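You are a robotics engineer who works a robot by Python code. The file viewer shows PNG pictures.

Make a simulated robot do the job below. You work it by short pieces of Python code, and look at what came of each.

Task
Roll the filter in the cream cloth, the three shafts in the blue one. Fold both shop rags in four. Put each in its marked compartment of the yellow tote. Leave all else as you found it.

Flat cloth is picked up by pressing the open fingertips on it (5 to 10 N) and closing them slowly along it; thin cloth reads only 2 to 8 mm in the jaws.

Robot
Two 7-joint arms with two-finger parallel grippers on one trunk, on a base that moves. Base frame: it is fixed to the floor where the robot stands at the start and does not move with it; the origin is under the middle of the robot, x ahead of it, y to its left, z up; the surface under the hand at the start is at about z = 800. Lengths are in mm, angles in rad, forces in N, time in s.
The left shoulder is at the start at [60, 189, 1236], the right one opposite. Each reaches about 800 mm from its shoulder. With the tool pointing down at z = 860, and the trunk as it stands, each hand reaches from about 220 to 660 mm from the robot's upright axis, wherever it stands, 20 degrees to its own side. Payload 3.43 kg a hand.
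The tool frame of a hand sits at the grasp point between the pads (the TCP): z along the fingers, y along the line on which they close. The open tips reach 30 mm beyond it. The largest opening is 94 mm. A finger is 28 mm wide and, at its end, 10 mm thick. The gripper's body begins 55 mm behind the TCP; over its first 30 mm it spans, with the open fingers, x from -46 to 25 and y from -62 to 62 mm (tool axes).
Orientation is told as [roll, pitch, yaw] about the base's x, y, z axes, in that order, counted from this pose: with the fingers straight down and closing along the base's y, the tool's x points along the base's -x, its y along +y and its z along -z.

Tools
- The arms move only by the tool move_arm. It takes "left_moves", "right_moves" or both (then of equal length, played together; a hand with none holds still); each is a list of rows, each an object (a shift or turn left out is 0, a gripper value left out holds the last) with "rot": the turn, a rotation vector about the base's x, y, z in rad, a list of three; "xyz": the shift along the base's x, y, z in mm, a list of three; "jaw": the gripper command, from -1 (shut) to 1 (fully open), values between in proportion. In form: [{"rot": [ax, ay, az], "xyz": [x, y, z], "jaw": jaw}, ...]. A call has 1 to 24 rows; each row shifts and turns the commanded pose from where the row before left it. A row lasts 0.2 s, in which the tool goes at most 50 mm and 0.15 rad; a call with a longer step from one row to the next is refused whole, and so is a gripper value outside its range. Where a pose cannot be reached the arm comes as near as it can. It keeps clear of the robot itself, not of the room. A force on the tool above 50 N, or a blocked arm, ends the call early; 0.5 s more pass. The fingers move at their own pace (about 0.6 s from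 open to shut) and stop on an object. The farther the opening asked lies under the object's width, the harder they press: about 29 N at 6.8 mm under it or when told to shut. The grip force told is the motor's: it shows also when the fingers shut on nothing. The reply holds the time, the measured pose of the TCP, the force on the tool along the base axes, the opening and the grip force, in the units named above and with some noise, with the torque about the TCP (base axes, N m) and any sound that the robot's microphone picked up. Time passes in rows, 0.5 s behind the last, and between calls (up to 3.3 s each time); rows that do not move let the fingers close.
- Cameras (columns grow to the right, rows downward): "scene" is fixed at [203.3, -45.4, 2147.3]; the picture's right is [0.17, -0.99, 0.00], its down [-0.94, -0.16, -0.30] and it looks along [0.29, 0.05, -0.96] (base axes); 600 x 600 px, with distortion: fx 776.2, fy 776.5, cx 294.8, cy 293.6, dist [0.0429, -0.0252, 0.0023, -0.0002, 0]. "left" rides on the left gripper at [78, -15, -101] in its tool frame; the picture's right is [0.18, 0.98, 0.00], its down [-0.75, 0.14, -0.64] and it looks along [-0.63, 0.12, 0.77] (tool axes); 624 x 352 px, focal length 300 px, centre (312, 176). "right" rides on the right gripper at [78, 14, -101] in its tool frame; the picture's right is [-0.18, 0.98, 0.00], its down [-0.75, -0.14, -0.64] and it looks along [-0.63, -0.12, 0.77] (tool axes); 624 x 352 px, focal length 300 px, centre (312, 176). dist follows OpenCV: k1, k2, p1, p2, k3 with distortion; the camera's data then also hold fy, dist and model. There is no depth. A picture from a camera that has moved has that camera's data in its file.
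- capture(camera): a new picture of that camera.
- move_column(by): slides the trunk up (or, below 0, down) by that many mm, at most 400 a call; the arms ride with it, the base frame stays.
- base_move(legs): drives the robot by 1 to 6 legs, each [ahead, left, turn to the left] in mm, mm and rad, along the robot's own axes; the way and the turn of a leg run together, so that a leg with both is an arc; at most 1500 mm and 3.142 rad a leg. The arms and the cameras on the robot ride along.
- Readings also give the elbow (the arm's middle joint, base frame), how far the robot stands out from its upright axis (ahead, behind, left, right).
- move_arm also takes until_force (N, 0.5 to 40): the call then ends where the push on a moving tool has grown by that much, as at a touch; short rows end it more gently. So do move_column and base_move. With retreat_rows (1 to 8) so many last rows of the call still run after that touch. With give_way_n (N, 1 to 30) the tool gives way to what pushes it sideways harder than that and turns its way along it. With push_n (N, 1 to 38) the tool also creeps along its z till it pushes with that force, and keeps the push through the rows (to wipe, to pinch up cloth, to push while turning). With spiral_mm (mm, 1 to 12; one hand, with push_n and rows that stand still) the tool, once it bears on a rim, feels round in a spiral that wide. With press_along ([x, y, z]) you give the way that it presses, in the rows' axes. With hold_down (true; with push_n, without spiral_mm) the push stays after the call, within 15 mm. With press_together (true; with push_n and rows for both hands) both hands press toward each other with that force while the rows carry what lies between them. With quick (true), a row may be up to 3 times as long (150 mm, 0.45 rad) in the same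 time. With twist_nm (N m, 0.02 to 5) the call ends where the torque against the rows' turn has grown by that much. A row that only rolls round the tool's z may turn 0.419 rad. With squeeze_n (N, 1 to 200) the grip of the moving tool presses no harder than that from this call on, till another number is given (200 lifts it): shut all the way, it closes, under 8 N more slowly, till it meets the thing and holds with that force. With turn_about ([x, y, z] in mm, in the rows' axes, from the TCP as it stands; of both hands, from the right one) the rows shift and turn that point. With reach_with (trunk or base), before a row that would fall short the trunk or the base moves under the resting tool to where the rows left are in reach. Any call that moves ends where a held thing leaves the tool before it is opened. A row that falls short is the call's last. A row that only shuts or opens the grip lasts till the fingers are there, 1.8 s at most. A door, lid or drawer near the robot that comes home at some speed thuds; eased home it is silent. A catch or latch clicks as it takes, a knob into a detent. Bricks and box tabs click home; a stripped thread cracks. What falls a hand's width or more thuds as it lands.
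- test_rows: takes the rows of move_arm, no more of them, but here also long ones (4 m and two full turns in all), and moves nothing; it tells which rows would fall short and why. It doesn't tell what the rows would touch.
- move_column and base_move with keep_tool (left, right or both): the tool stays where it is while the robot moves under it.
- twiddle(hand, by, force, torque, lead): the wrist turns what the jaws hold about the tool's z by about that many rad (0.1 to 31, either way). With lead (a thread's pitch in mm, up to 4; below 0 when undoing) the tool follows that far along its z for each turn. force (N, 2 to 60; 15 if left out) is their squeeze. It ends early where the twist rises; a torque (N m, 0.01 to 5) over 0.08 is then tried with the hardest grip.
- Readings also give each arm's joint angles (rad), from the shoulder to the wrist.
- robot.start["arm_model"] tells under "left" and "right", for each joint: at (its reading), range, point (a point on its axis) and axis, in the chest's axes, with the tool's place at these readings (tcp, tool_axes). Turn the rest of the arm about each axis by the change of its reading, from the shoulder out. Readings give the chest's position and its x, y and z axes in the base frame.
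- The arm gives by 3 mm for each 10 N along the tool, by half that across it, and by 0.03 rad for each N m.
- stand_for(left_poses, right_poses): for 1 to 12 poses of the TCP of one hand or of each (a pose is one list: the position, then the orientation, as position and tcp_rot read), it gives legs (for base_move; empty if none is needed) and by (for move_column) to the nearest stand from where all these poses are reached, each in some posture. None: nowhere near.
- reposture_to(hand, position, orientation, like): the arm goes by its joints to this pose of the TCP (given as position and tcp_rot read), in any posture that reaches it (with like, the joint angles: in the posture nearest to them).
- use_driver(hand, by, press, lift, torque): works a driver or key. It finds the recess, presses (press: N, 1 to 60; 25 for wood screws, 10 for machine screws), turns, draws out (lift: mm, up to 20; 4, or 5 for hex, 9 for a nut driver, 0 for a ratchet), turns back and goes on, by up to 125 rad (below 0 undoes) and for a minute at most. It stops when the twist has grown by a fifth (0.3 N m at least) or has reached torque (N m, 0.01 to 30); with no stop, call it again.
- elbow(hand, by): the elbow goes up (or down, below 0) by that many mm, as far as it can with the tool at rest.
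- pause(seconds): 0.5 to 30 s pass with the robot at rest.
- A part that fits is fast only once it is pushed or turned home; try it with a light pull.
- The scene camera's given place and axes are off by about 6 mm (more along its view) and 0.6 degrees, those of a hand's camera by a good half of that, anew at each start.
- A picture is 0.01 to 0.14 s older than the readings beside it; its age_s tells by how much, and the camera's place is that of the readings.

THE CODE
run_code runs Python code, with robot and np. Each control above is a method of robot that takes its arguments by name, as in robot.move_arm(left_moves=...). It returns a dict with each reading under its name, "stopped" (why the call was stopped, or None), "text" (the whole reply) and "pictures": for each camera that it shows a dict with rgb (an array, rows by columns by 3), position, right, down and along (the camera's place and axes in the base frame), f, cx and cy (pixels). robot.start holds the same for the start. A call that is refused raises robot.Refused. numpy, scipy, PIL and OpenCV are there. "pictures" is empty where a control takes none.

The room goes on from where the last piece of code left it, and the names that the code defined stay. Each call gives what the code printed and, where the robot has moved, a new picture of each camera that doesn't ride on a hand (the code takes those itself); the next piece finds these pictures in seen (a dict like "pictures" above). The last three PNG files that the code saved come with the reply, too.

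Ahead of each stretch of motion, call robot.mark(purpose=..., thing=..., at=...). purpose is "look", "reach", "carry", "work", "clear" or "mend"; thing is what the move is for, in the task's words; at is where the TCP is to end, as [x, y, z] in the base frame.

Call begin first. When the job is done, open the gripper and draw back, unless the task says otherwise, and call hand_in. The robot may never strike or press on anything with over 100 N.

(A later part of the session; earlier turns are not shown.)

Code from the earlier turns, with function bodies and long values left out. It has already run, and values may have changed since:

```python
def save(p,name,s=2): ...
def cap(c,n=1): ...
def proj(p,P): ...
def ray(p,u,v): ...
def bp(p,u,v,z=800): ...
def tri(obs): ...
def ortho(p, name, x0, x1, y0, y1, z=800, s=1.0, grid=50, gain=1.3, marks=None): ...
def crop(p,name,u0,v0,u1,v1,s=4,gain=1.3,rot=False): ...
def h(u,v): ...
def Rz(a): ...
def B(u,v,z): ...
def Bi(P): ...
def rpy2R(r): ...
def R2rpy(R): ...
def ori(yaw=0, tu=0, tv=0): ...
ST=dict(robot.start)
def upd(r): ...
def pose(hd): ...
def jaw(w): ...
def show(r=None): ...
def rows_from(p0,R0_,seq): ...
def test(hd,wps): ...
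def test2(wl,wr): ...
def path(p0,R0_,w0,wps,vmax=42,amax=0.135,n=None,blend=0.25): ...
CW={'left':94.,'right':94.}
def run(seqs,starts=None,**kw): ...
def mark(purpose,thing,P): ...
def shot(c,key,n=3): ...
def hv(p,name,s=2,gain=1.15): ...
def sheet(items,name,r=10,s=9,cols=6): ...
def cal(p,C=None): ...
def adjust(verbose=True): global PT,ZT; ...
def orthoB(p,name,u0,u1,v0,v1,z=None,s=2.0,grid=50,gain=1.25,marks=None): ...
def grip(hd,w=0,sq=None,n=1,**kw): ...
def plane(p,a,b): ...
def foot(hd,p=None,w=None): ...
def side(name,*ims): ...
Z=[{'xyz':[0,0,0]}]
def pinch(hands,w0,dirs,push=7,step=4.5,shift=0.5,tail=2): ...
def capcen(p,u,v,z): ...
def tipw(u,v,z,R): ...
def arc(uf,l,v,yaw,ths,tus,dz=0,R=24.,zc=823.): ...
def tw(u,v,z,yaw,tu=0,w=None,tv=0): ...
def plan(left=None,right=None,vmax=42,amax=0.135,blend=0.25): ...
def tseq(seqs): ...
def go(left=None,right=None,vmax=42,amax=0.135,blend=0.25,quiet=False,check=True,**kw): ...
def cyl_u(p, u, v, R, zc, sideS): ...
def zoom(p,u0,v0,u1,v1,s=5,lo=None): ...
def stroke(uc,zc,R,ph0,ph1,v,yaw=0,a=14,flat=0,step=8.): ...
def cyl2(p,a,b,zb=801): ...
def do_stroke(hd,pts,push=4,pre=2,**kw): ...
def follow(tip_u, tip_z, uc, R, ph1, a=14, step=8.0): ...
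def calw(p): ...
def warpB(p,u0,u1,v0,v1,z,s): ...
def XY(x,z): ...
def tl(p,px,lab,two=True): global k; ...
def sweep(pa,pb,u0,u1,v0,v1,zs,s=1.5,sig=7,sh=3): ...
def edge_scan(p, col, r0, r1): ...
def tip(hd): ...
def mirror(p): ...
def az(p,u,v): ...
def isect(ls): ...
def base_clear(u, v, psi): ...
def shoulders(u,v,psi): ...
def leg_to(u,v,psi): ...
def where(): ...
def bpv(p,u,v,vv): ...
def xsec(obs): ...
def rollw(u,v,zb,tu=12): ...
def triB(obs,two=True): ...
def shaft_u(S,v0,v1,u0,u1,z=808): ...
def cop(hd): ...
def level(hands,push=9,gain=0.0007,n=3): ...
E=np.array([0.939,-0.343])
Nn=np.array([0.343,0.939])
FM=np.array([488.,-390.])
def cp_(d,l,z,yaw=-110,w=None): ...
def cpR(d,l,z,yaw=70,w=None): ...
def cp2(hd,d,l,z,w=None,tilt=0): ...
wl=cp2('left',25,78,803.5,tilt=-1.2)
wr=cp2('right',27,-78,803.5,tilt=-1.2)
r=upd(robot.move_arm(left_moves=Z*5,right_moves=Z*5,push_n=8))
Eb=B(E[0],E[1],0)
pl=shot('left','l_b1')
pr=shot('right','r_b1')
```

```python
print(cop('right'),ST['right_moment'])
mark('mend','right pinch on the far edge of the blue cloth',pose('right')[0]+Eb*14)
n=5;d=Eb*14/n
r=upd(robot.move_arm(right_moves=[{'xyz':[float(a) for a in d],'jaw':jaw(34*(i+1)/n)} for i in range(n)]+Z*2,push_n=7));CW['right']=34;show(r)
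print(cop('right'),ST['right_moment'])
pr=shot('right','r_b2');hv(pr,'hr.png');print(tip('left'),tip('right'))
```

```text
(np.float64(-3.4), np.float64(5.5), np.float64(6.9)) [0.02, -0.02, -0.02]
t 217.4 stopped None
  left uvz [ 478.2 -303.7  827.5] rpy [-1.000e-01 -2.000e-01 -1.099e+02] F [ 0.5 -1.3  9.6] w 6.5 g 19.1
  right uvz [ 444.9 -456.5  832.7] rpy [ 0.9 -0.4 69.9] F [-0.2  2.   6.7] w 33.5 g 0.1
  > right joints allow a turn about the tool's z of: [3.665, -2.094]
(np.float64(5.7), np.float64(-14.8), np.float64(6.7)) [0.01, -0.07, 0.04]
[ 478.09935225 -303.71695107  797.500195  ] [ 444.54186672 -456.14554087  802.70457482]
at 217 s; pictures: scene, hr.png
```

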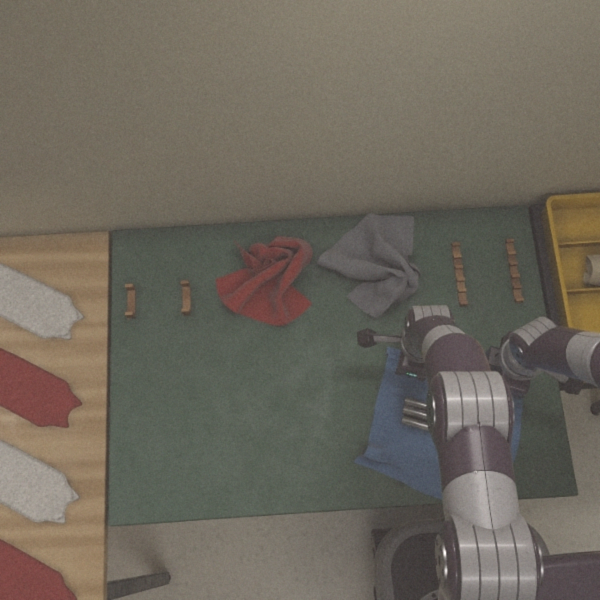

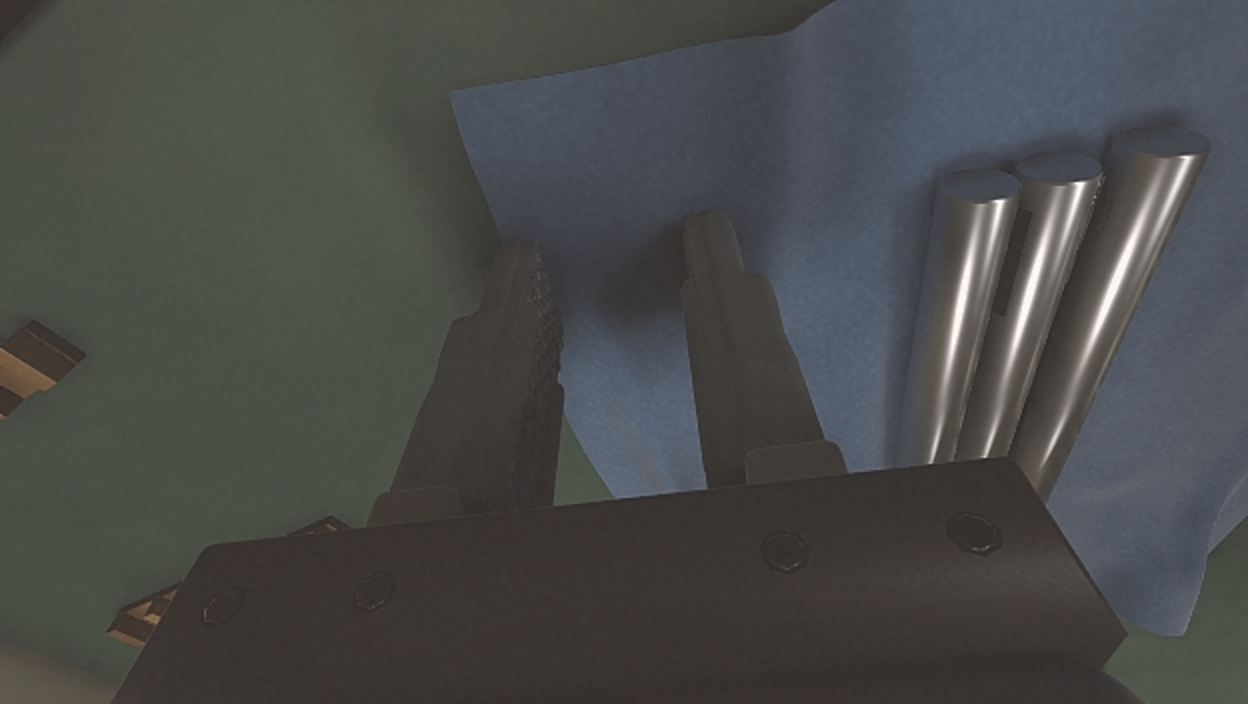

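```python
level(['right'],push=9,gain=0.0007)
print(ST['right_force'],ST['right_moment']);show(ST)
```

```text
{'right': (np.float64(-1.1), np.float64(-19.5), np.float64(9.6))}
[-1.5, 1.0, 9.6] [0.02, -0.14, 0.02]
t 218.2 stopped None
  left uvz [ 478.2 -303.8  827.5] rpy [-1.000e-01 -2.000e-01 -1.099e+02] F [ 0.9 -1.1  8.7] w 6.5 g 19.3
  right uvz [ 445.1 -456.2  832.5] rpy [ 0.5 -0.1 70. ] F [-1.2  1.3  9.6] w 33.3 g 0.0
  > right joints allow a turn about the tool's z of: [3.665, -2.094]
at 218 s; pictures: scene
```

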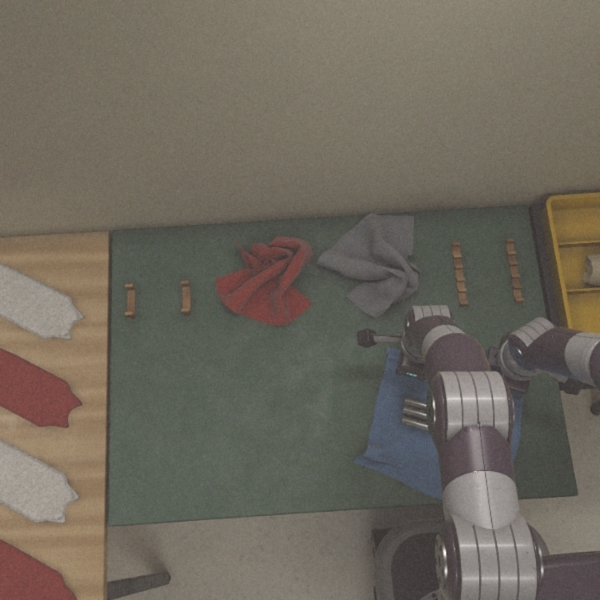

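```python
level(['right'],push=9,gain=0.0005)
print(ST['right_force'],ST['right_moment']);show(ST)
```

```text
{'right': (np.float64(-0.9), np.float64(-16.8), np.float64(9.8))}
[-1.5, 0.6, 9.8] [0.01, -0.12, 0.01]
t 219.0 stopped None
  left uvz [ 478.2 -303.7  827.5] rpy [-1.000e-01 -2.000e-01 -1.099e+02] F [ 0.9 -1.1  8.5] w 6.5 g 19.2
  right uvz [ 445.  -456.2  832.3] rpy [-0.  -0.3 70. ] F [-1.3  0.9  9.8] w 33.5 g 0.1
  > right joints allow a turn about the tool's z of: [3.665, -2.269]
at 219 s; pictures: scene
```

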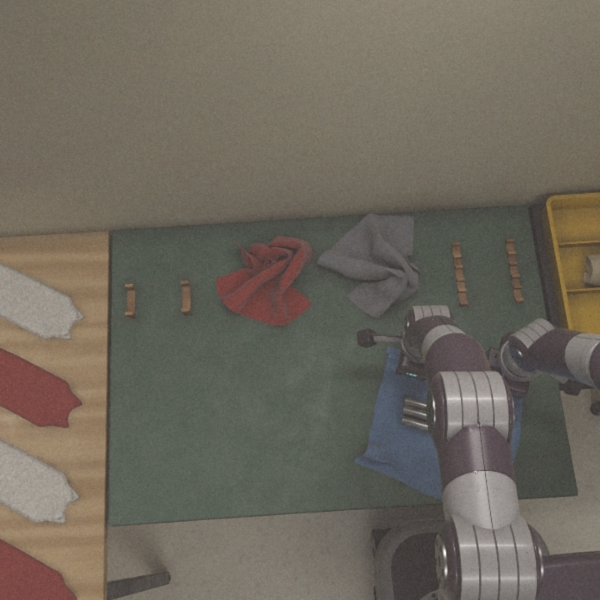

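```python
level(['right'],push=9,gain=0.0005)
print(ST['right_force'],ST['right_moment']);show(ST)
```

```text
{'right': (np.float64(-0.6), np.float64(-9.2), np.float64(9.3))}
[-0.9, 0.4, 9.3] [0.01, -0.06, 0.0]
t 219.8 stopped None
  left uvz [ 478.2 -303.7  827.5] rpy [-1.000e-01 -2.000e-01 -1.099e+02] F [ 0.8 -1.1  8.6] w 6.5 g 19.3
  right uvz [ 444.7 -456.1  832.2] rpy [-0.3 -0.4 70.1] F [-0.8  0.6  9.3] w 33.5 g 0.0
  > right joints allow a turn about the tool's z of: [3.665, -2.269]
at 220 s; pictures: scene
```

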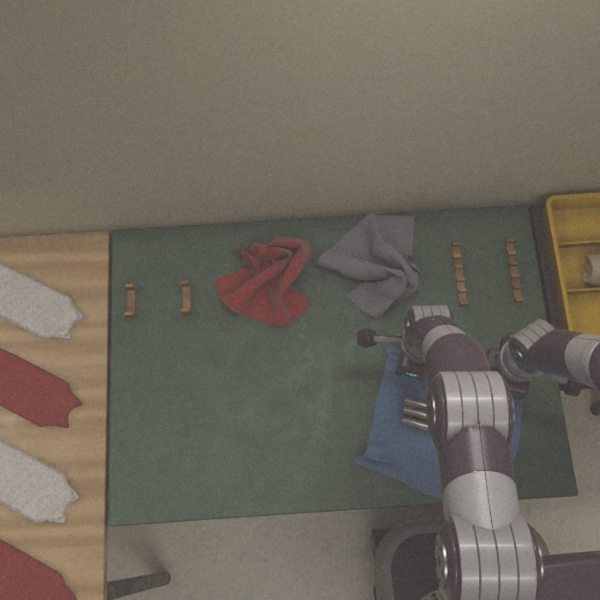

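```python
level(['right'],push=9,gain=0.0004,n=2)
mark('work','pinch the far edge of the blue cloth',pose('right')[0]-Eb*15)
pinch(['right'],34,{'right':-Eb},push=9)
pr=shot('right','r_b3');hv(pr,'hr.png');print(tip('left'),tip('right'))
```

```text
{'right': (np.float64(1.4), np.float64(8.5), np.float64(10.0))}
t 222.7 stopped None
  left uvz [ 478.3 -303.7  827.5] rpy [-2.000e-01 -1.000e-01 -1.099e+02] F [ 0.5 -0.6  9. ] w 6.5 g 18.8
  right uvz [ 431.3 -451.   832.2] rpy [-0.8 -0.5 70. ] F [ 1.8 -0.7  8.9] w 6.0 g 18.7
  > right joints allow a turn about the tool's z of: [3.665, -2.269]
[ 478.18886571 -303.67357737  797.50015   ] [ 431.80664253 -450.91315111  802.20389985]
at 223 s; pictures: scene, hr.png
```

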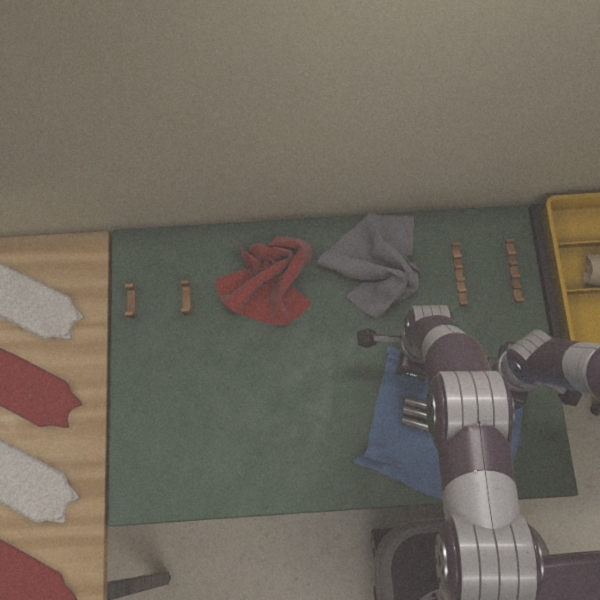

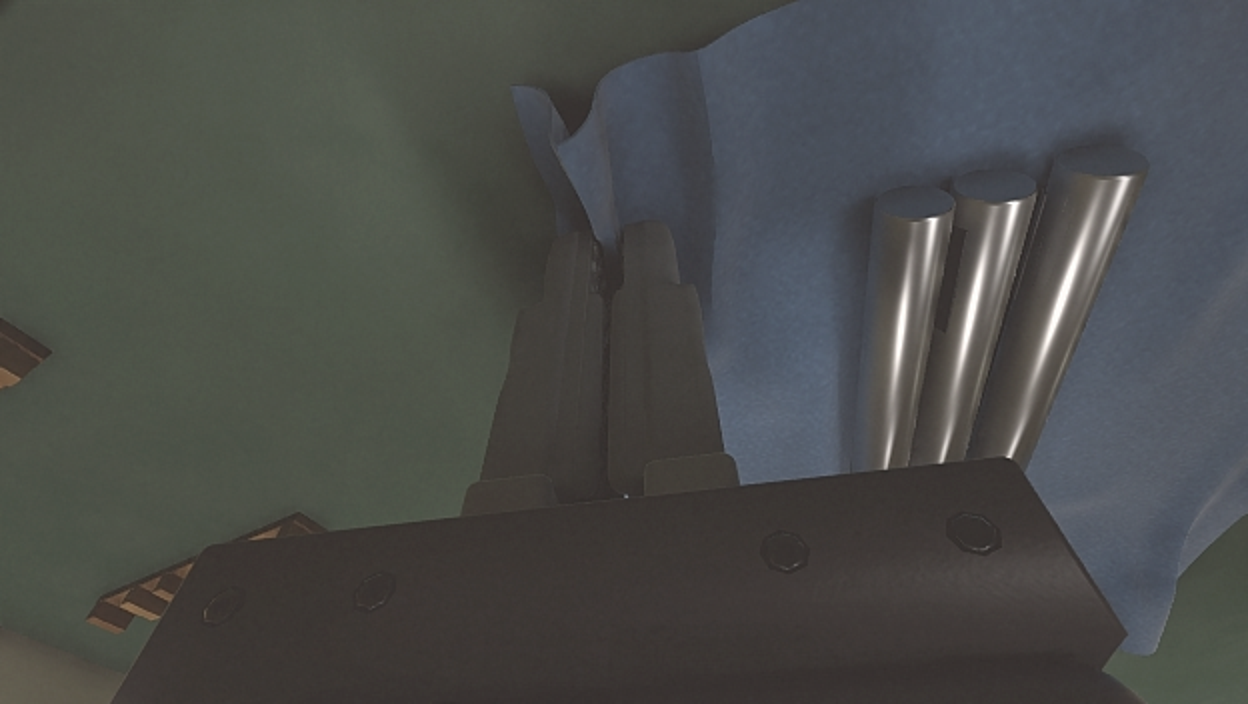

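```python
tl=tip('left');tr=tip('right')-[9.5,-3,0]
mid0=(tl[:2]+tr[:2])/2;half=np.linalg.norm(tl[:2]-tr[:2])/2;a0=np.degrees(np.arctan2(-(tl[0]-tr[0]),tl[1]-tr[1]));print(mid0,half,a0)
def R2(a): a=np.radians(a);return np.array([[np.cos(a),-np.sin(a)],[np.sin(a),np.cos(a)]])
c0=mid0+R2(a0)@[-84,0]
n=24;sq={'left':[],'right':[]}
ss=np.linspace(0,1,n+1)[1:]; prof=np.minimum(np.minimum(np.arange(1,n+1),np.arange(n,0,-1)),5).astype(float);prof[0]=0.3;ss=np.cumsum(prof)/prof.sum()
c=c0.copy();sp=0
for i,s in enumerate(ss):
    a=a0*(1-s);c=c+R2(a0*(1-(s+sp)/2))@[56*(s-sp),0];sp=s
    m=c+R2(a)@[84,0]
    L=m+R2(a)@[0,half];R_=m+R2(a)@[0,-half]+[9.5,-3]
    sq['left'].append(tw(L[0],L[1],801,-90+a));sq['right'].append(tw(R_[0],R_[1],805.5,90+a))
print(L,R_,tseq(sq))
mark('work','draw the blue cloth square onto the bench',sq['left'][-1][0])
r=run(sq);show(r)
pl=shot('left','l_b4');pr=shot('right','r_b4');hv(pl,'hl.png');hv(pr,'hr.png');print(tip('left'),tip('right'))
```

```text
[ 450.24775412 -375.79336424] 77.34319216762977 -21.17768449374508
[ 510.65499974 -278.33642188] [ 520.15499974 -436.02280621] every row is in reach
t 227.8 stopped None
  left uvz [ 509.  -278.1  827.7] rpy [ -0.4  -0.3 -90.2] F [-1.  -1.2  0. ] w 6.5 g 18.9
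  right uvz [ 517.9 -436.2  833.1] rpy [ 0.5  0.4 90. ] F [-1.2  0.9  3.4] w 1.8 g 28.8
  > left joints allow a turn about the tool's z of: [1.396, -4.538]
  > right joints allow a turn about the tool's z of: [4.014, -1.745]
[ 508.76070836 -278.26194469  797.70110999] [ 517.6683482  -436.44513873  803.10194996]
at 228 s; pictures: scene, hl.png, hr.png
```

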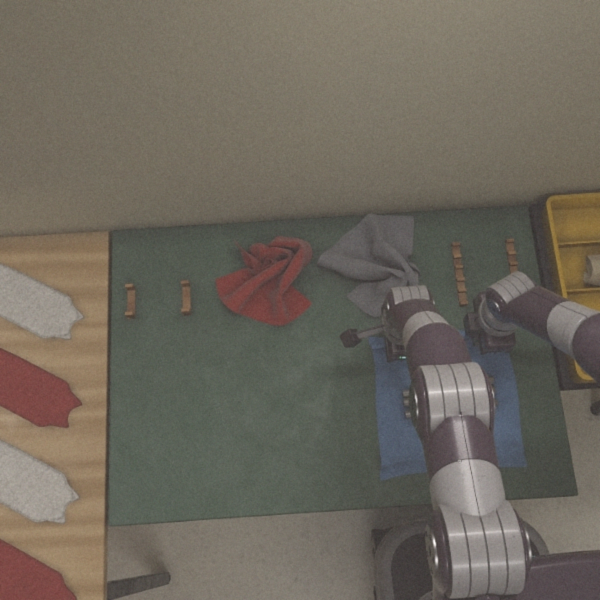

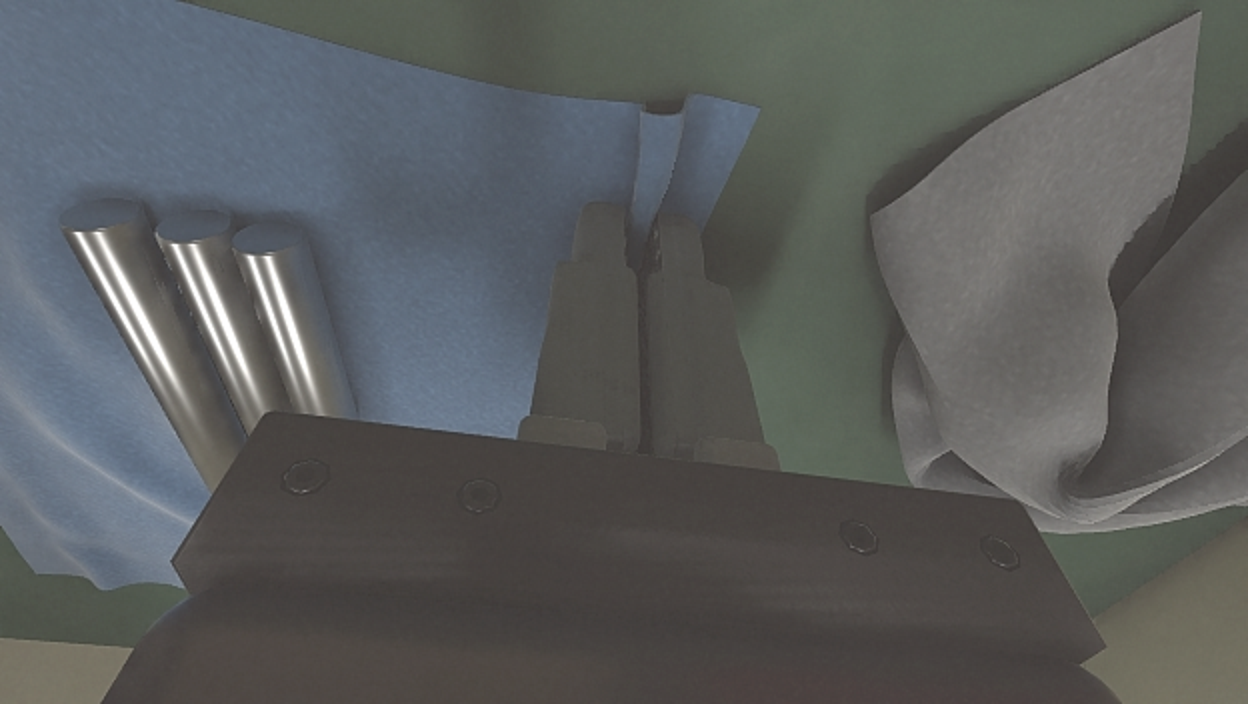

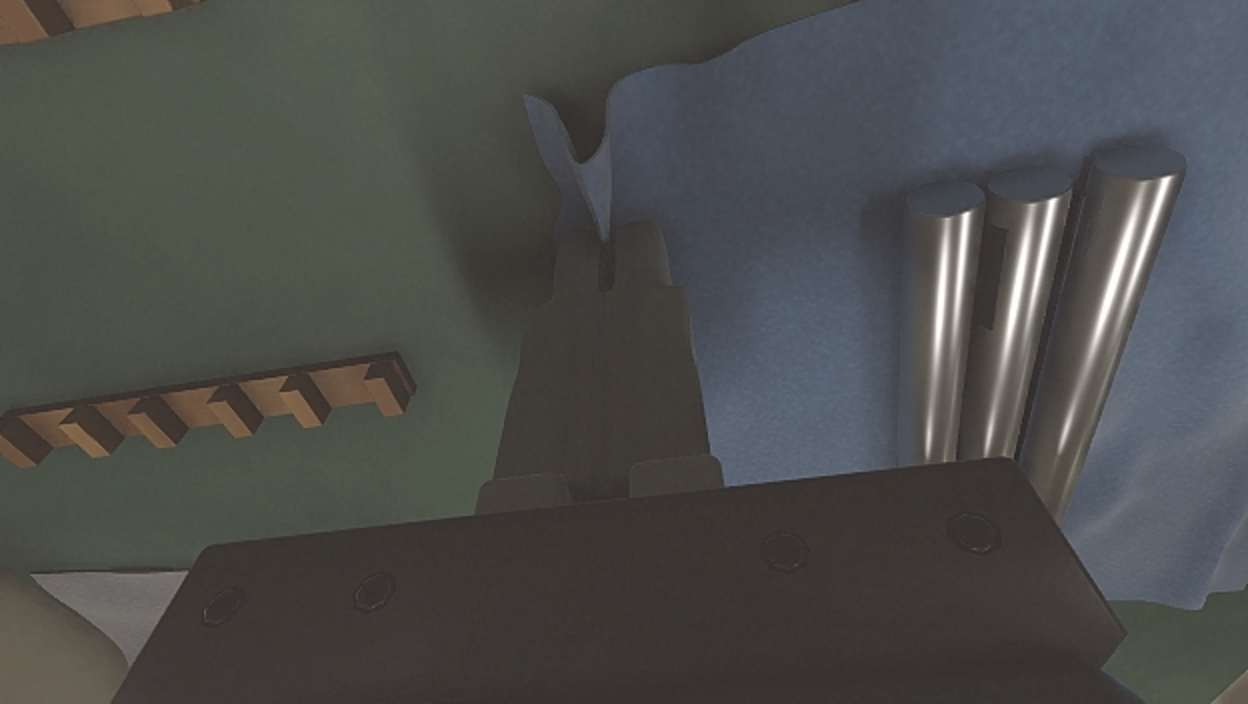

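```python
for nm,p,z,pts in(('L',pl,806.5,[(271,240),(196,225),(103,215)]),('R',pr,812,[(944,198),(1030,185),(1139,163)])):
    for q in pts: print(nm,np.round(Bi(bp(cal(p),*h(*q),z)),1))
ps=shot('scene','s_b4');orthoB(ps,'o_s.png',200,650,-600,-150,z=802,s=2,grid=50)
orthoB(pl,'o_l.png',250,560,-420,-180,z=799,s=3,grid=20,marks=foot('left'))
orthoB(pr,'o_r.png',250,560,-540,-300,z=804,s=3,grid=20,marks=foot('right'))
```

```text
L [ 425.2 -284.   806.5]
L [ 409.1 -283.1  806.5]
L [ 389.1 -284.4  806.5]
R [ 447.  -447.7  812. ]
R [ 429.8 -447.5  812. ]
R [ 409.1 -448.5  812. ]
at 228 s; pictures: o_s.png, o_l.png, o_r.png
```

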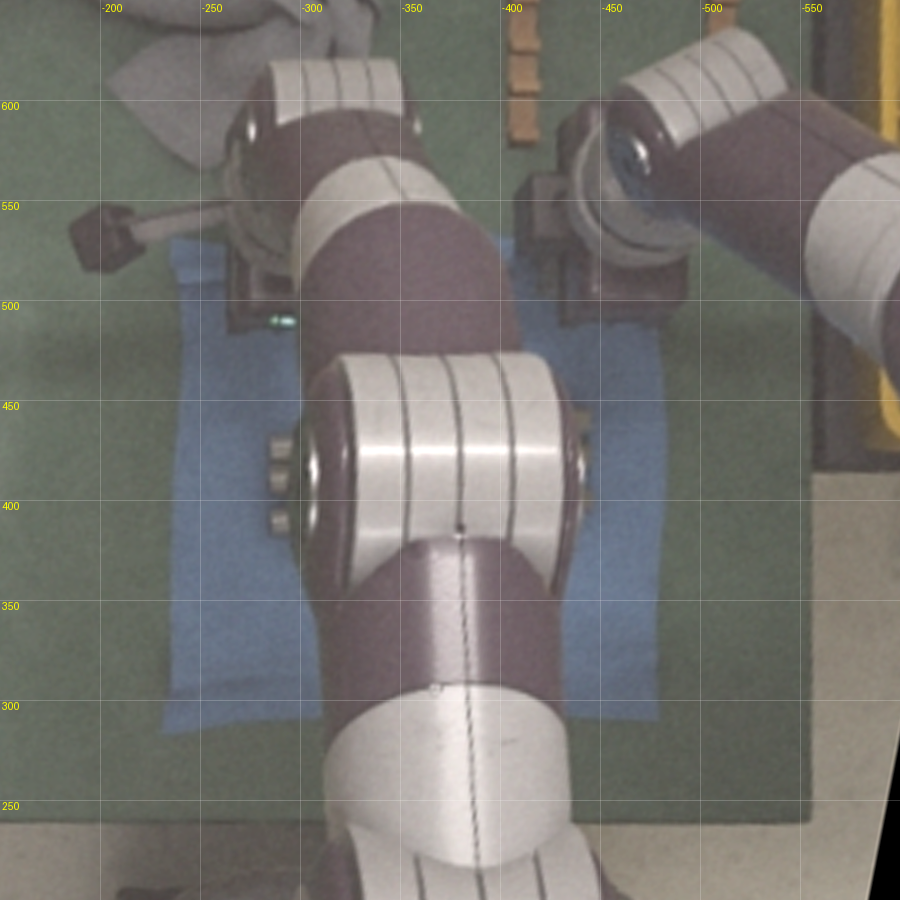

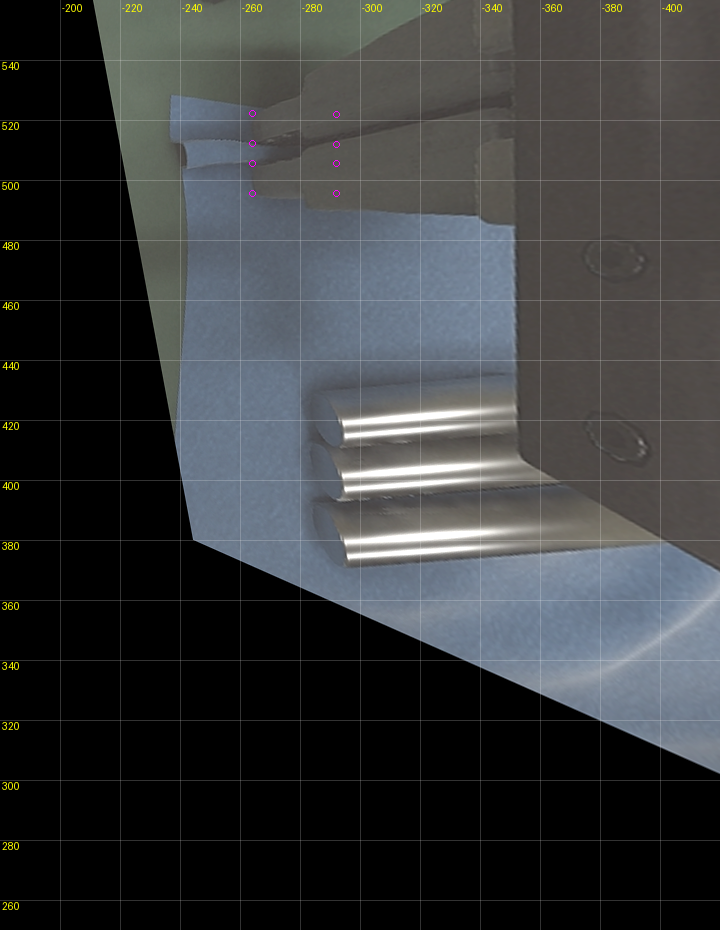

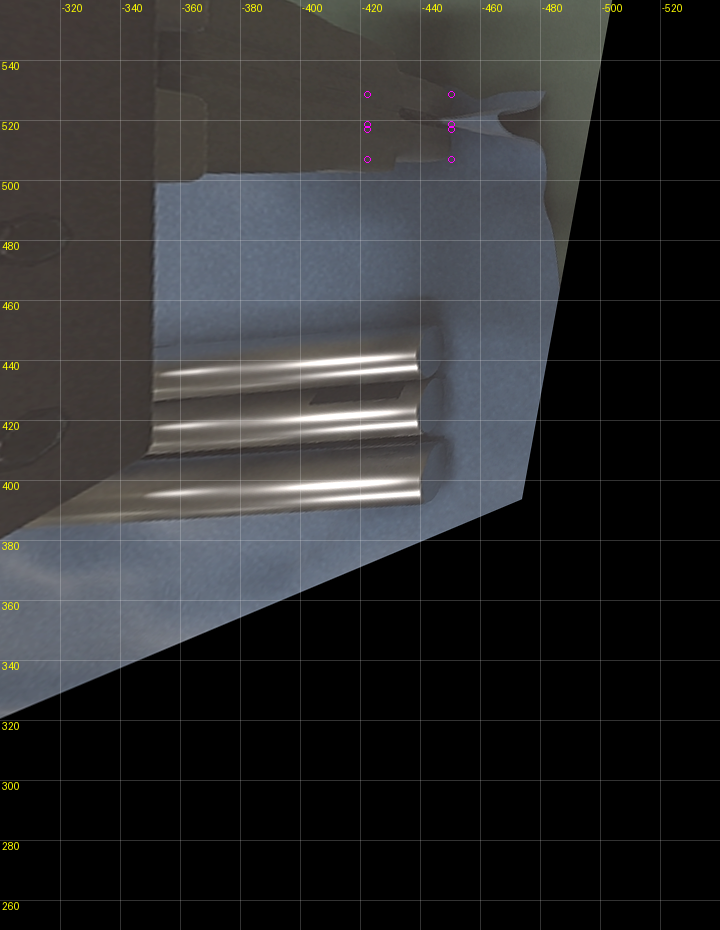

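```python
nS=np.array([0.997,0.076])
def foldseq(hd,Cu,Cz,zend,yaw0,dyaw,n=14,R=9.5,slack=5):
    t=tip(hd);L0=(t[0]-Cu)*nS[0];C=t[:2]-nS*L0
    the=np.pi-np.arcsin((zend-Cz-R)/(L0-R*np.pi-slack));out=[]
    prof=np.minimum(np.minimum(np.arange(1,n+1),np.arange(n,0,-1)),2.5).astype(float);ss=np.cumsum(prof)/prof.sum()
    for s in ss:
        th=the*s;L=L0-R*th-slack*min(1,s*3)-6*np.sin(np.pi*s)
        x=R*np.sin(th)+L*np.cos(th);z=Cz-R*np.cos(th)+L*np.sin(th)
        q=C+nS*x;out.append(tw(q[0],q[1],max(z,t[2]+2),yaw0+dyaw*s))
    return out
sq={'left':foldseq('left',424.8,807,824,-90,8),'right':foldseq('right',446,812.5,829,90,8)}
for hd in sq: print(hd,[np.round(Bi(p+Q[:,2]*30)).tolist() for p,Q,_ in sq[hd]])
print(tseq(sq))
mark('work','fold the blue cloth over the shafts',sq['left'][-1][0])
r=run(sq);show(r)
pl=shot('left','l_b5');pr=shot('right','r_b5');hv(pl,'hl.png');hv(pr,'hr.png');print(tip('left'),tip('right'))
```

```text
left [[507.0, -278.0, 805.0], [502.0, -279.0, 820.0], [493.0, -279.0, 836.0], [481.0, -280.0, 848.0], [467.0, -281.0, 856.0], [453.0, -282.0, 862.0], [439.0, -284.0, 865.0], [425.0, -285.0, 864.0], [413.0, -286.0, 861.0], [401.0, -286.0, 855.0], [391.0, -287.0, 847.0], [383.0, -288.0, 838.0], [379.0, -288.0, 829.0], [377.0, -288.0, 824.0]]
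right [[516.0, -437.0, 810.0], [512.0, -437.0, 822.0], [504.0, -438.0, 835.0], [493.0, -438.0, 844.0], [482.0, -439.0, 851.0], [471.0, -440.0, 856.0], [460.0, -441.0, 858.0], [450.0, -442.0, 858.0], [439.0, -442.0, 856.0], [430.0, -443.0, 852.0], [422.0, -444.0, 846.0], [416.0, -444.0, 839.0], [412.0, -444.0, 833.0], [411.0, -445.0, 829.0]]
every row is in reach
t 231.0 stopped None
  left uvz [ 377.  -288.1  854.4] rpy [ -0.1   0.3 -81.9] F [ 0.2 -2.3 -0.4] w 6.2 g 18.5
  right uvz [ 411.1 -443.9  858.5] rpy [-0.1 -0.1 97.9] F [0.2 2.5 0.2] w 1.8 g 29.0
  > left joints allow a turn about the tool's z of: [1.571, -4.363]
  > right joints allow a turn about the tool's z of: [4.014, -1.745]
[ 376.94952666 -287.9575589   824.400435  ] [ 411.1769985  -443.83358034  828.50012   ]
at 231 s; pictures: scene, hl.png, hr.png
```

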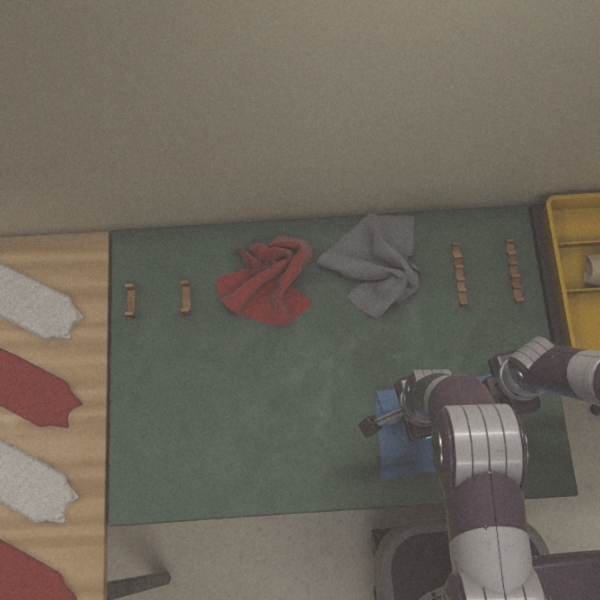

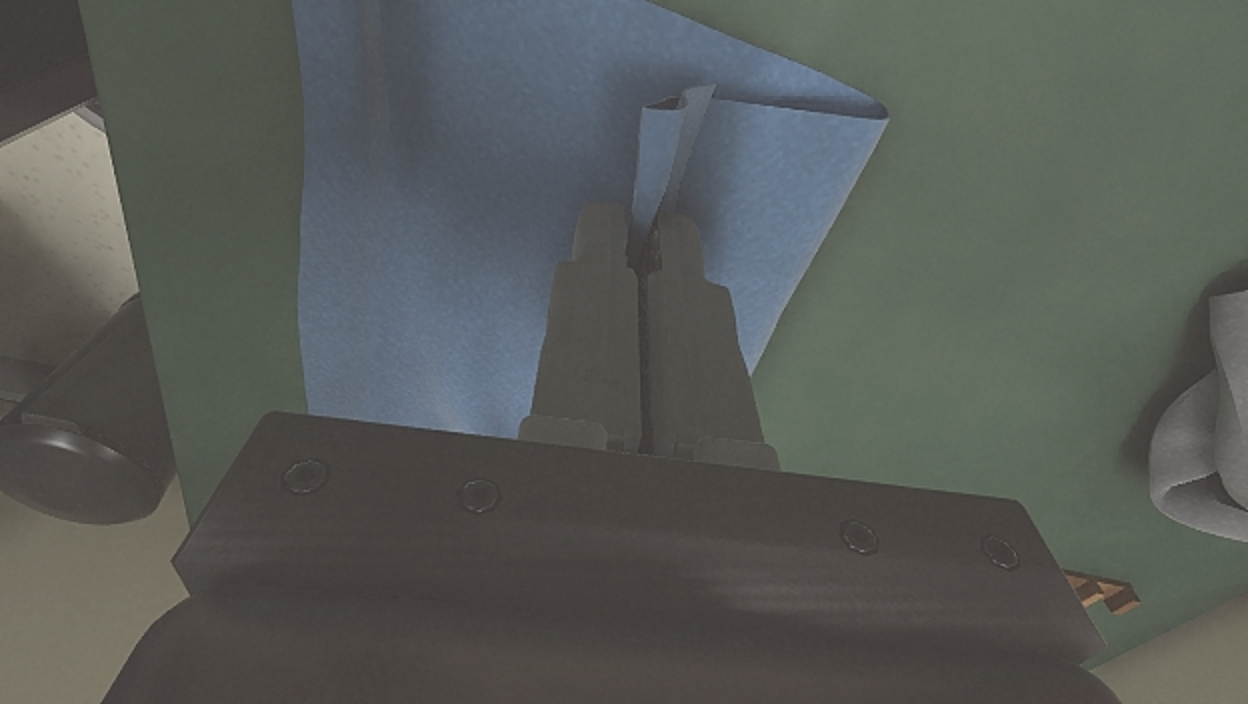

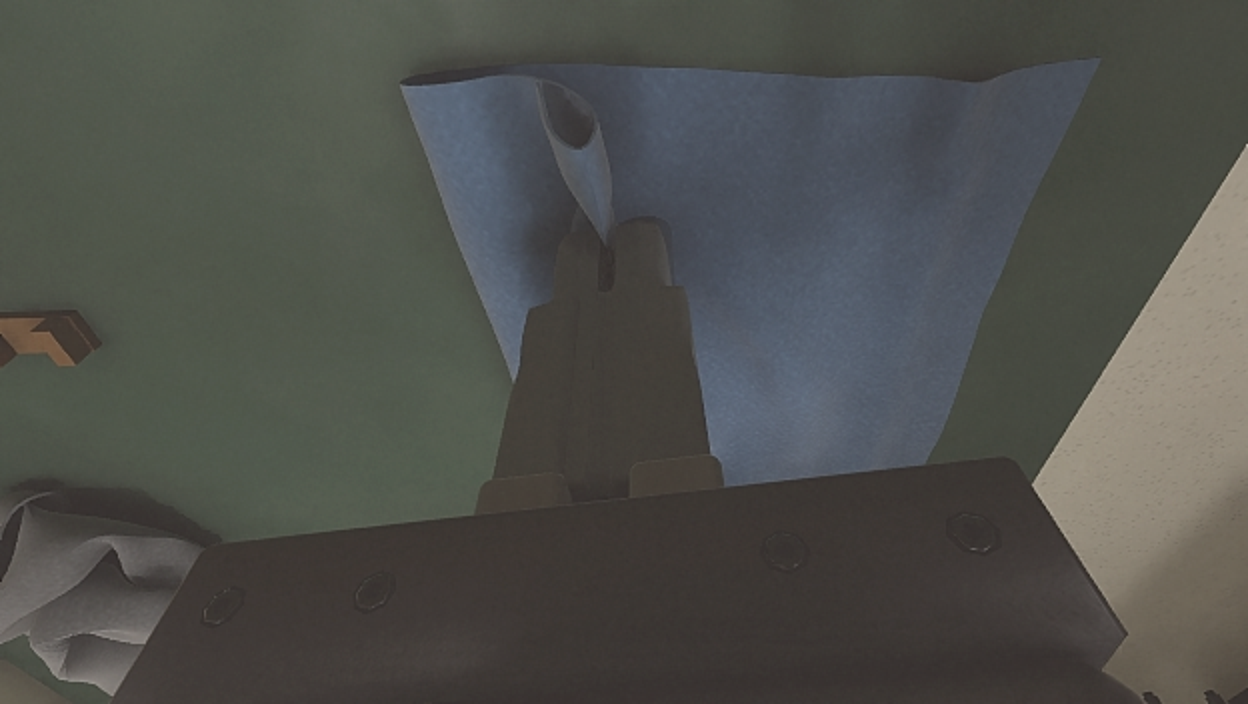

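```python
orthoB(pl,'o_l.png',250,500,-400,-180,z=799,s=3,grid=20,marks=foot('left'))
orthoB(pr,'o_r.png',250,500,-540,-320,z=804,s=3,grid=20,marks=foot('right'))
```

```text
at 231 s; pictures: o_l.png, o_r.png
```

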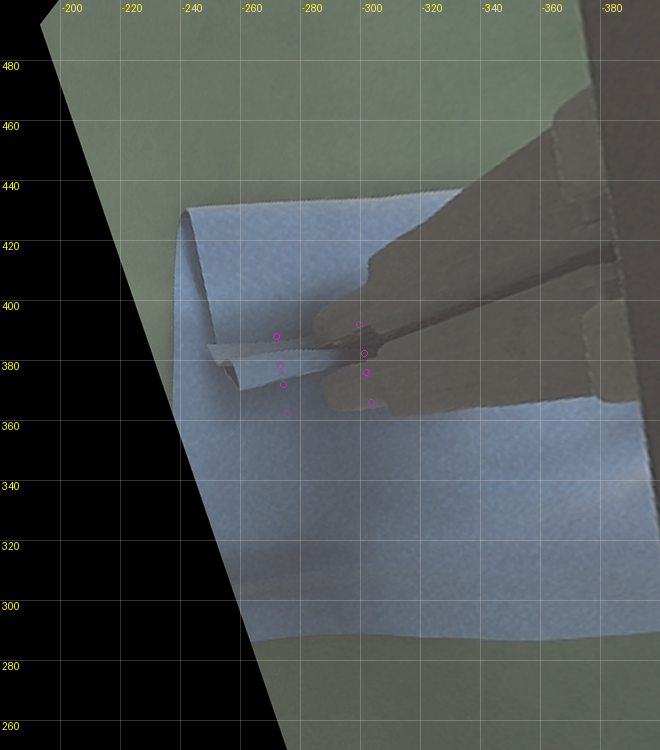

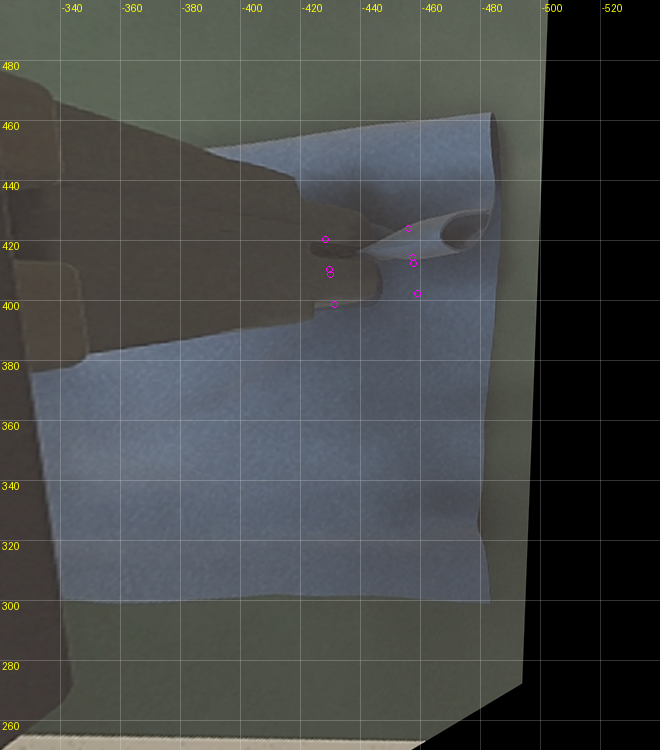

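```python
L=[tw(377,-288,827,-82,0,22),tw(374,-288,846,-83,0,34),tw(322,-283,838,-89,0,34),tw(314,-282,815,-90,0,34)]
R_=[tw(411,-444,832,98,0,22),tw(408,-444,851,97,0,34),tw(336,-441,843,91,0,34),tw(327,-440,820,90,0,34)]
mark('clear','first flap of the blue cloth',L[1][0])
seq1={'left':[tw(377,-288,825,-82,0,10),tw(377,-288,826,-82,0,17),tw(377,-288,829,-82,0,24),tw(376,-288,836,-82,0,30),tw(372,-288,846,-83,0,34)],
      'right':[tw(411,-444,830,98,0,8),tw(411,-444,831,98,0,16),tw(411,-444,834,98,0,24),tw(410,-444,841,98,0,30),tw(406,-444,851,97,0,34)]}
rest={'left':[tw(356,-287,850,-85),tw(336,-285,845,-87),tw(320,-283,832,-89),tw(314,-282,820,-90),tw(314,-282,814,-90)],
      'right':[tw(386,-443,855,95),tw(358,-442,850,93),tw(336,-441,837,91),tw(327,-440,825,90),tw(327,-440,819,90)]}
sq={k:seq1[k]+[(a,b,34) for a,b,_ in rest[k]] for k in seq1}
print(tseq(sq))
r=run(sq);show(r)
pl=shot('left','l_b6');pr=shot('right','r_b6');hv(pl,'hl.png');hv(pr,'hr.png');print(tip('left'),tip('right'))
```

```text
every row is in reach
t 233.5 stopped None
  left uvz [ 314.3 -281.7  843.6] rpy [  0.2  -0.2 -89.9] F [-0.3  0.1 -0.2] w 34.3 g 0.0
  right uvz [ 327.3 -440.9  848.3] rpy [-0.1  0.  90. ] F [ 0.7 -0.4  0.5] w 33.8 g 0.0
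  > left joints allow a turn about the tool's z of: [4.189, -6.283]
  > right joints allow a turn about the tool's z of: [3.84, -2.094]
[ 314.38064195 -281.84977778  813.600375  ] [ 327.3792252  -440.92658518  818.30006   ]
at 233 s; pictures: scene, hl.png, hr.png
```

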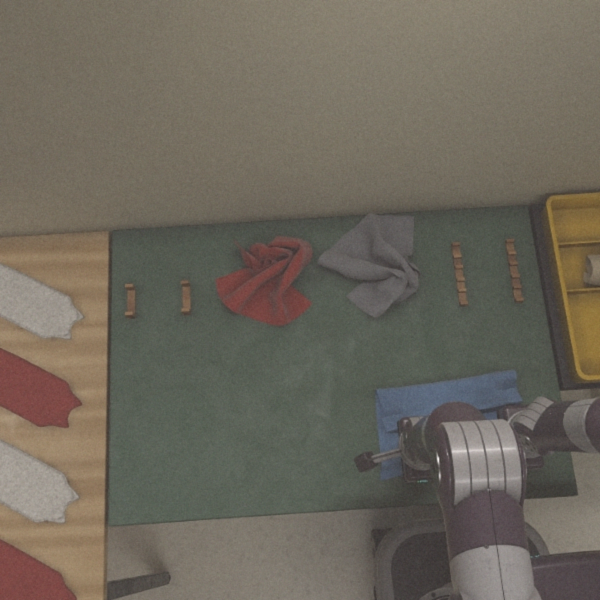

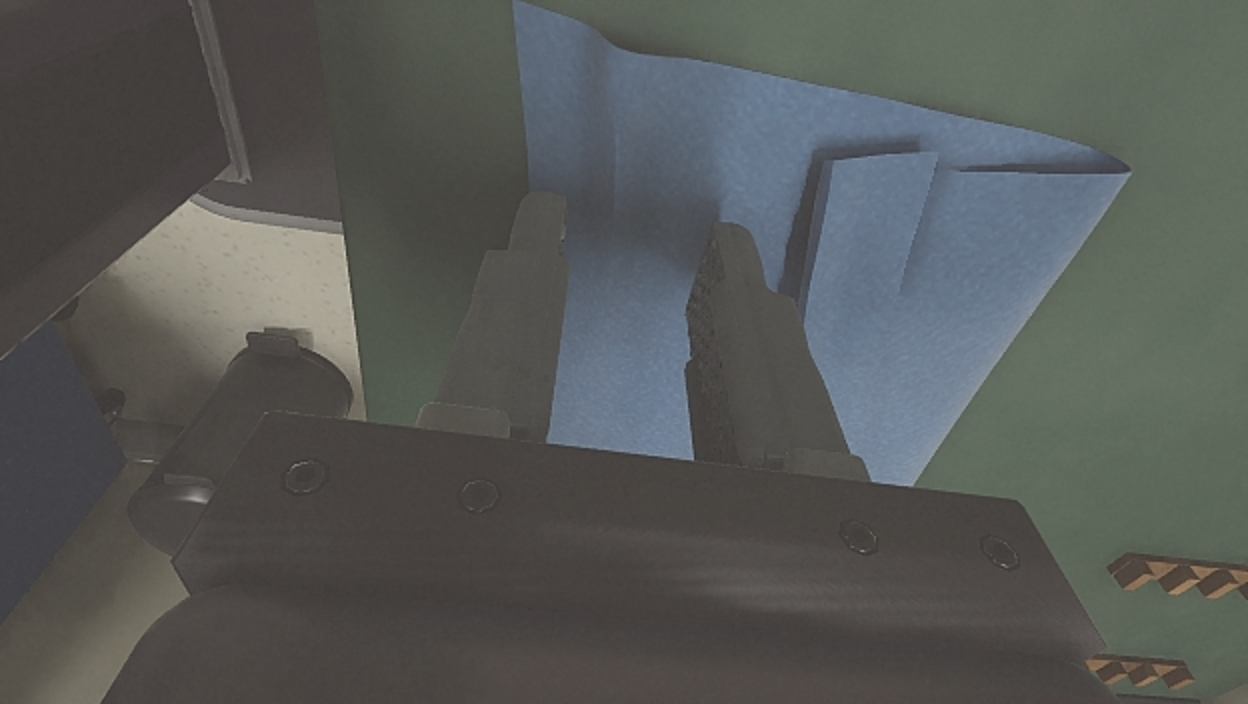

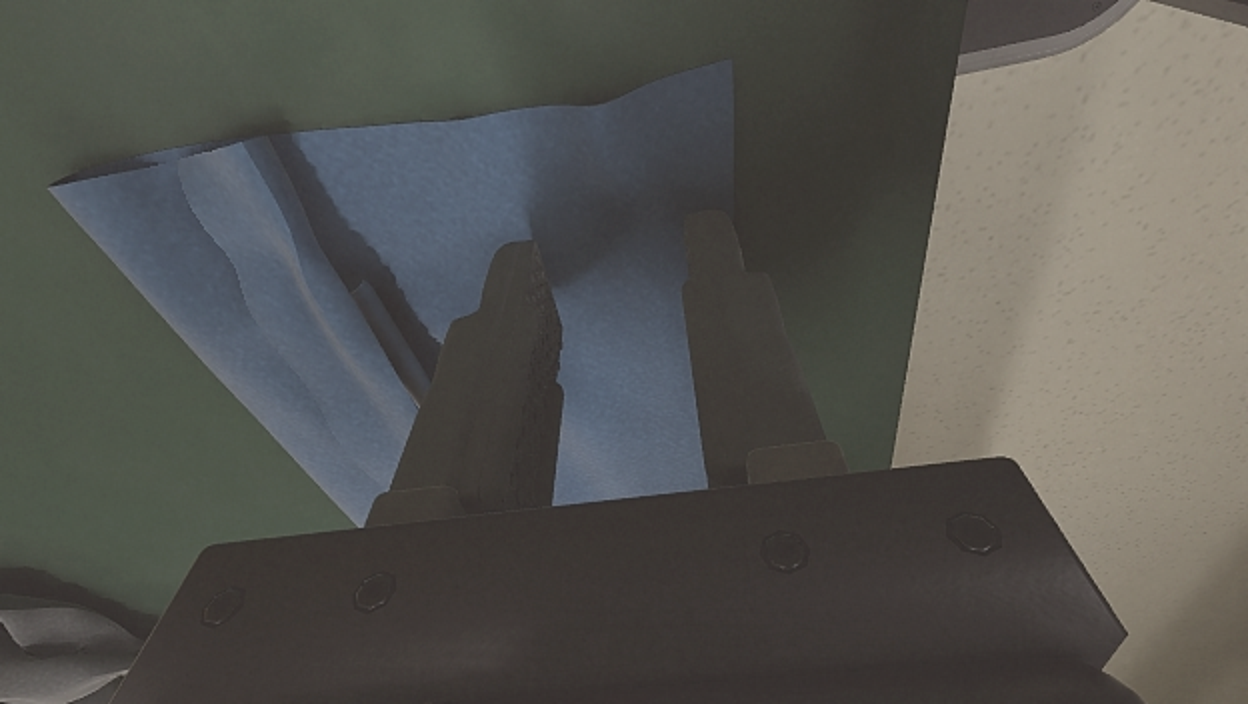

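```python
orthoB(pl,'o_l.png',260,480,-400,-200,z=799,s=3.5,grid=20,marks=foot('left'))
orthoB(pr,'o_r.png',260,480,-520,-340,z=804,s=3.5,grid=20,marks=foot('right'))
ps=shot('scene','s_b6');orthoB(ps,'o_s.png',250,520,-540,-190,z=812,s=3,grid=50)
```

```text
at 233 s; pictures: o_l.png, o_r.png, o_s.png
```

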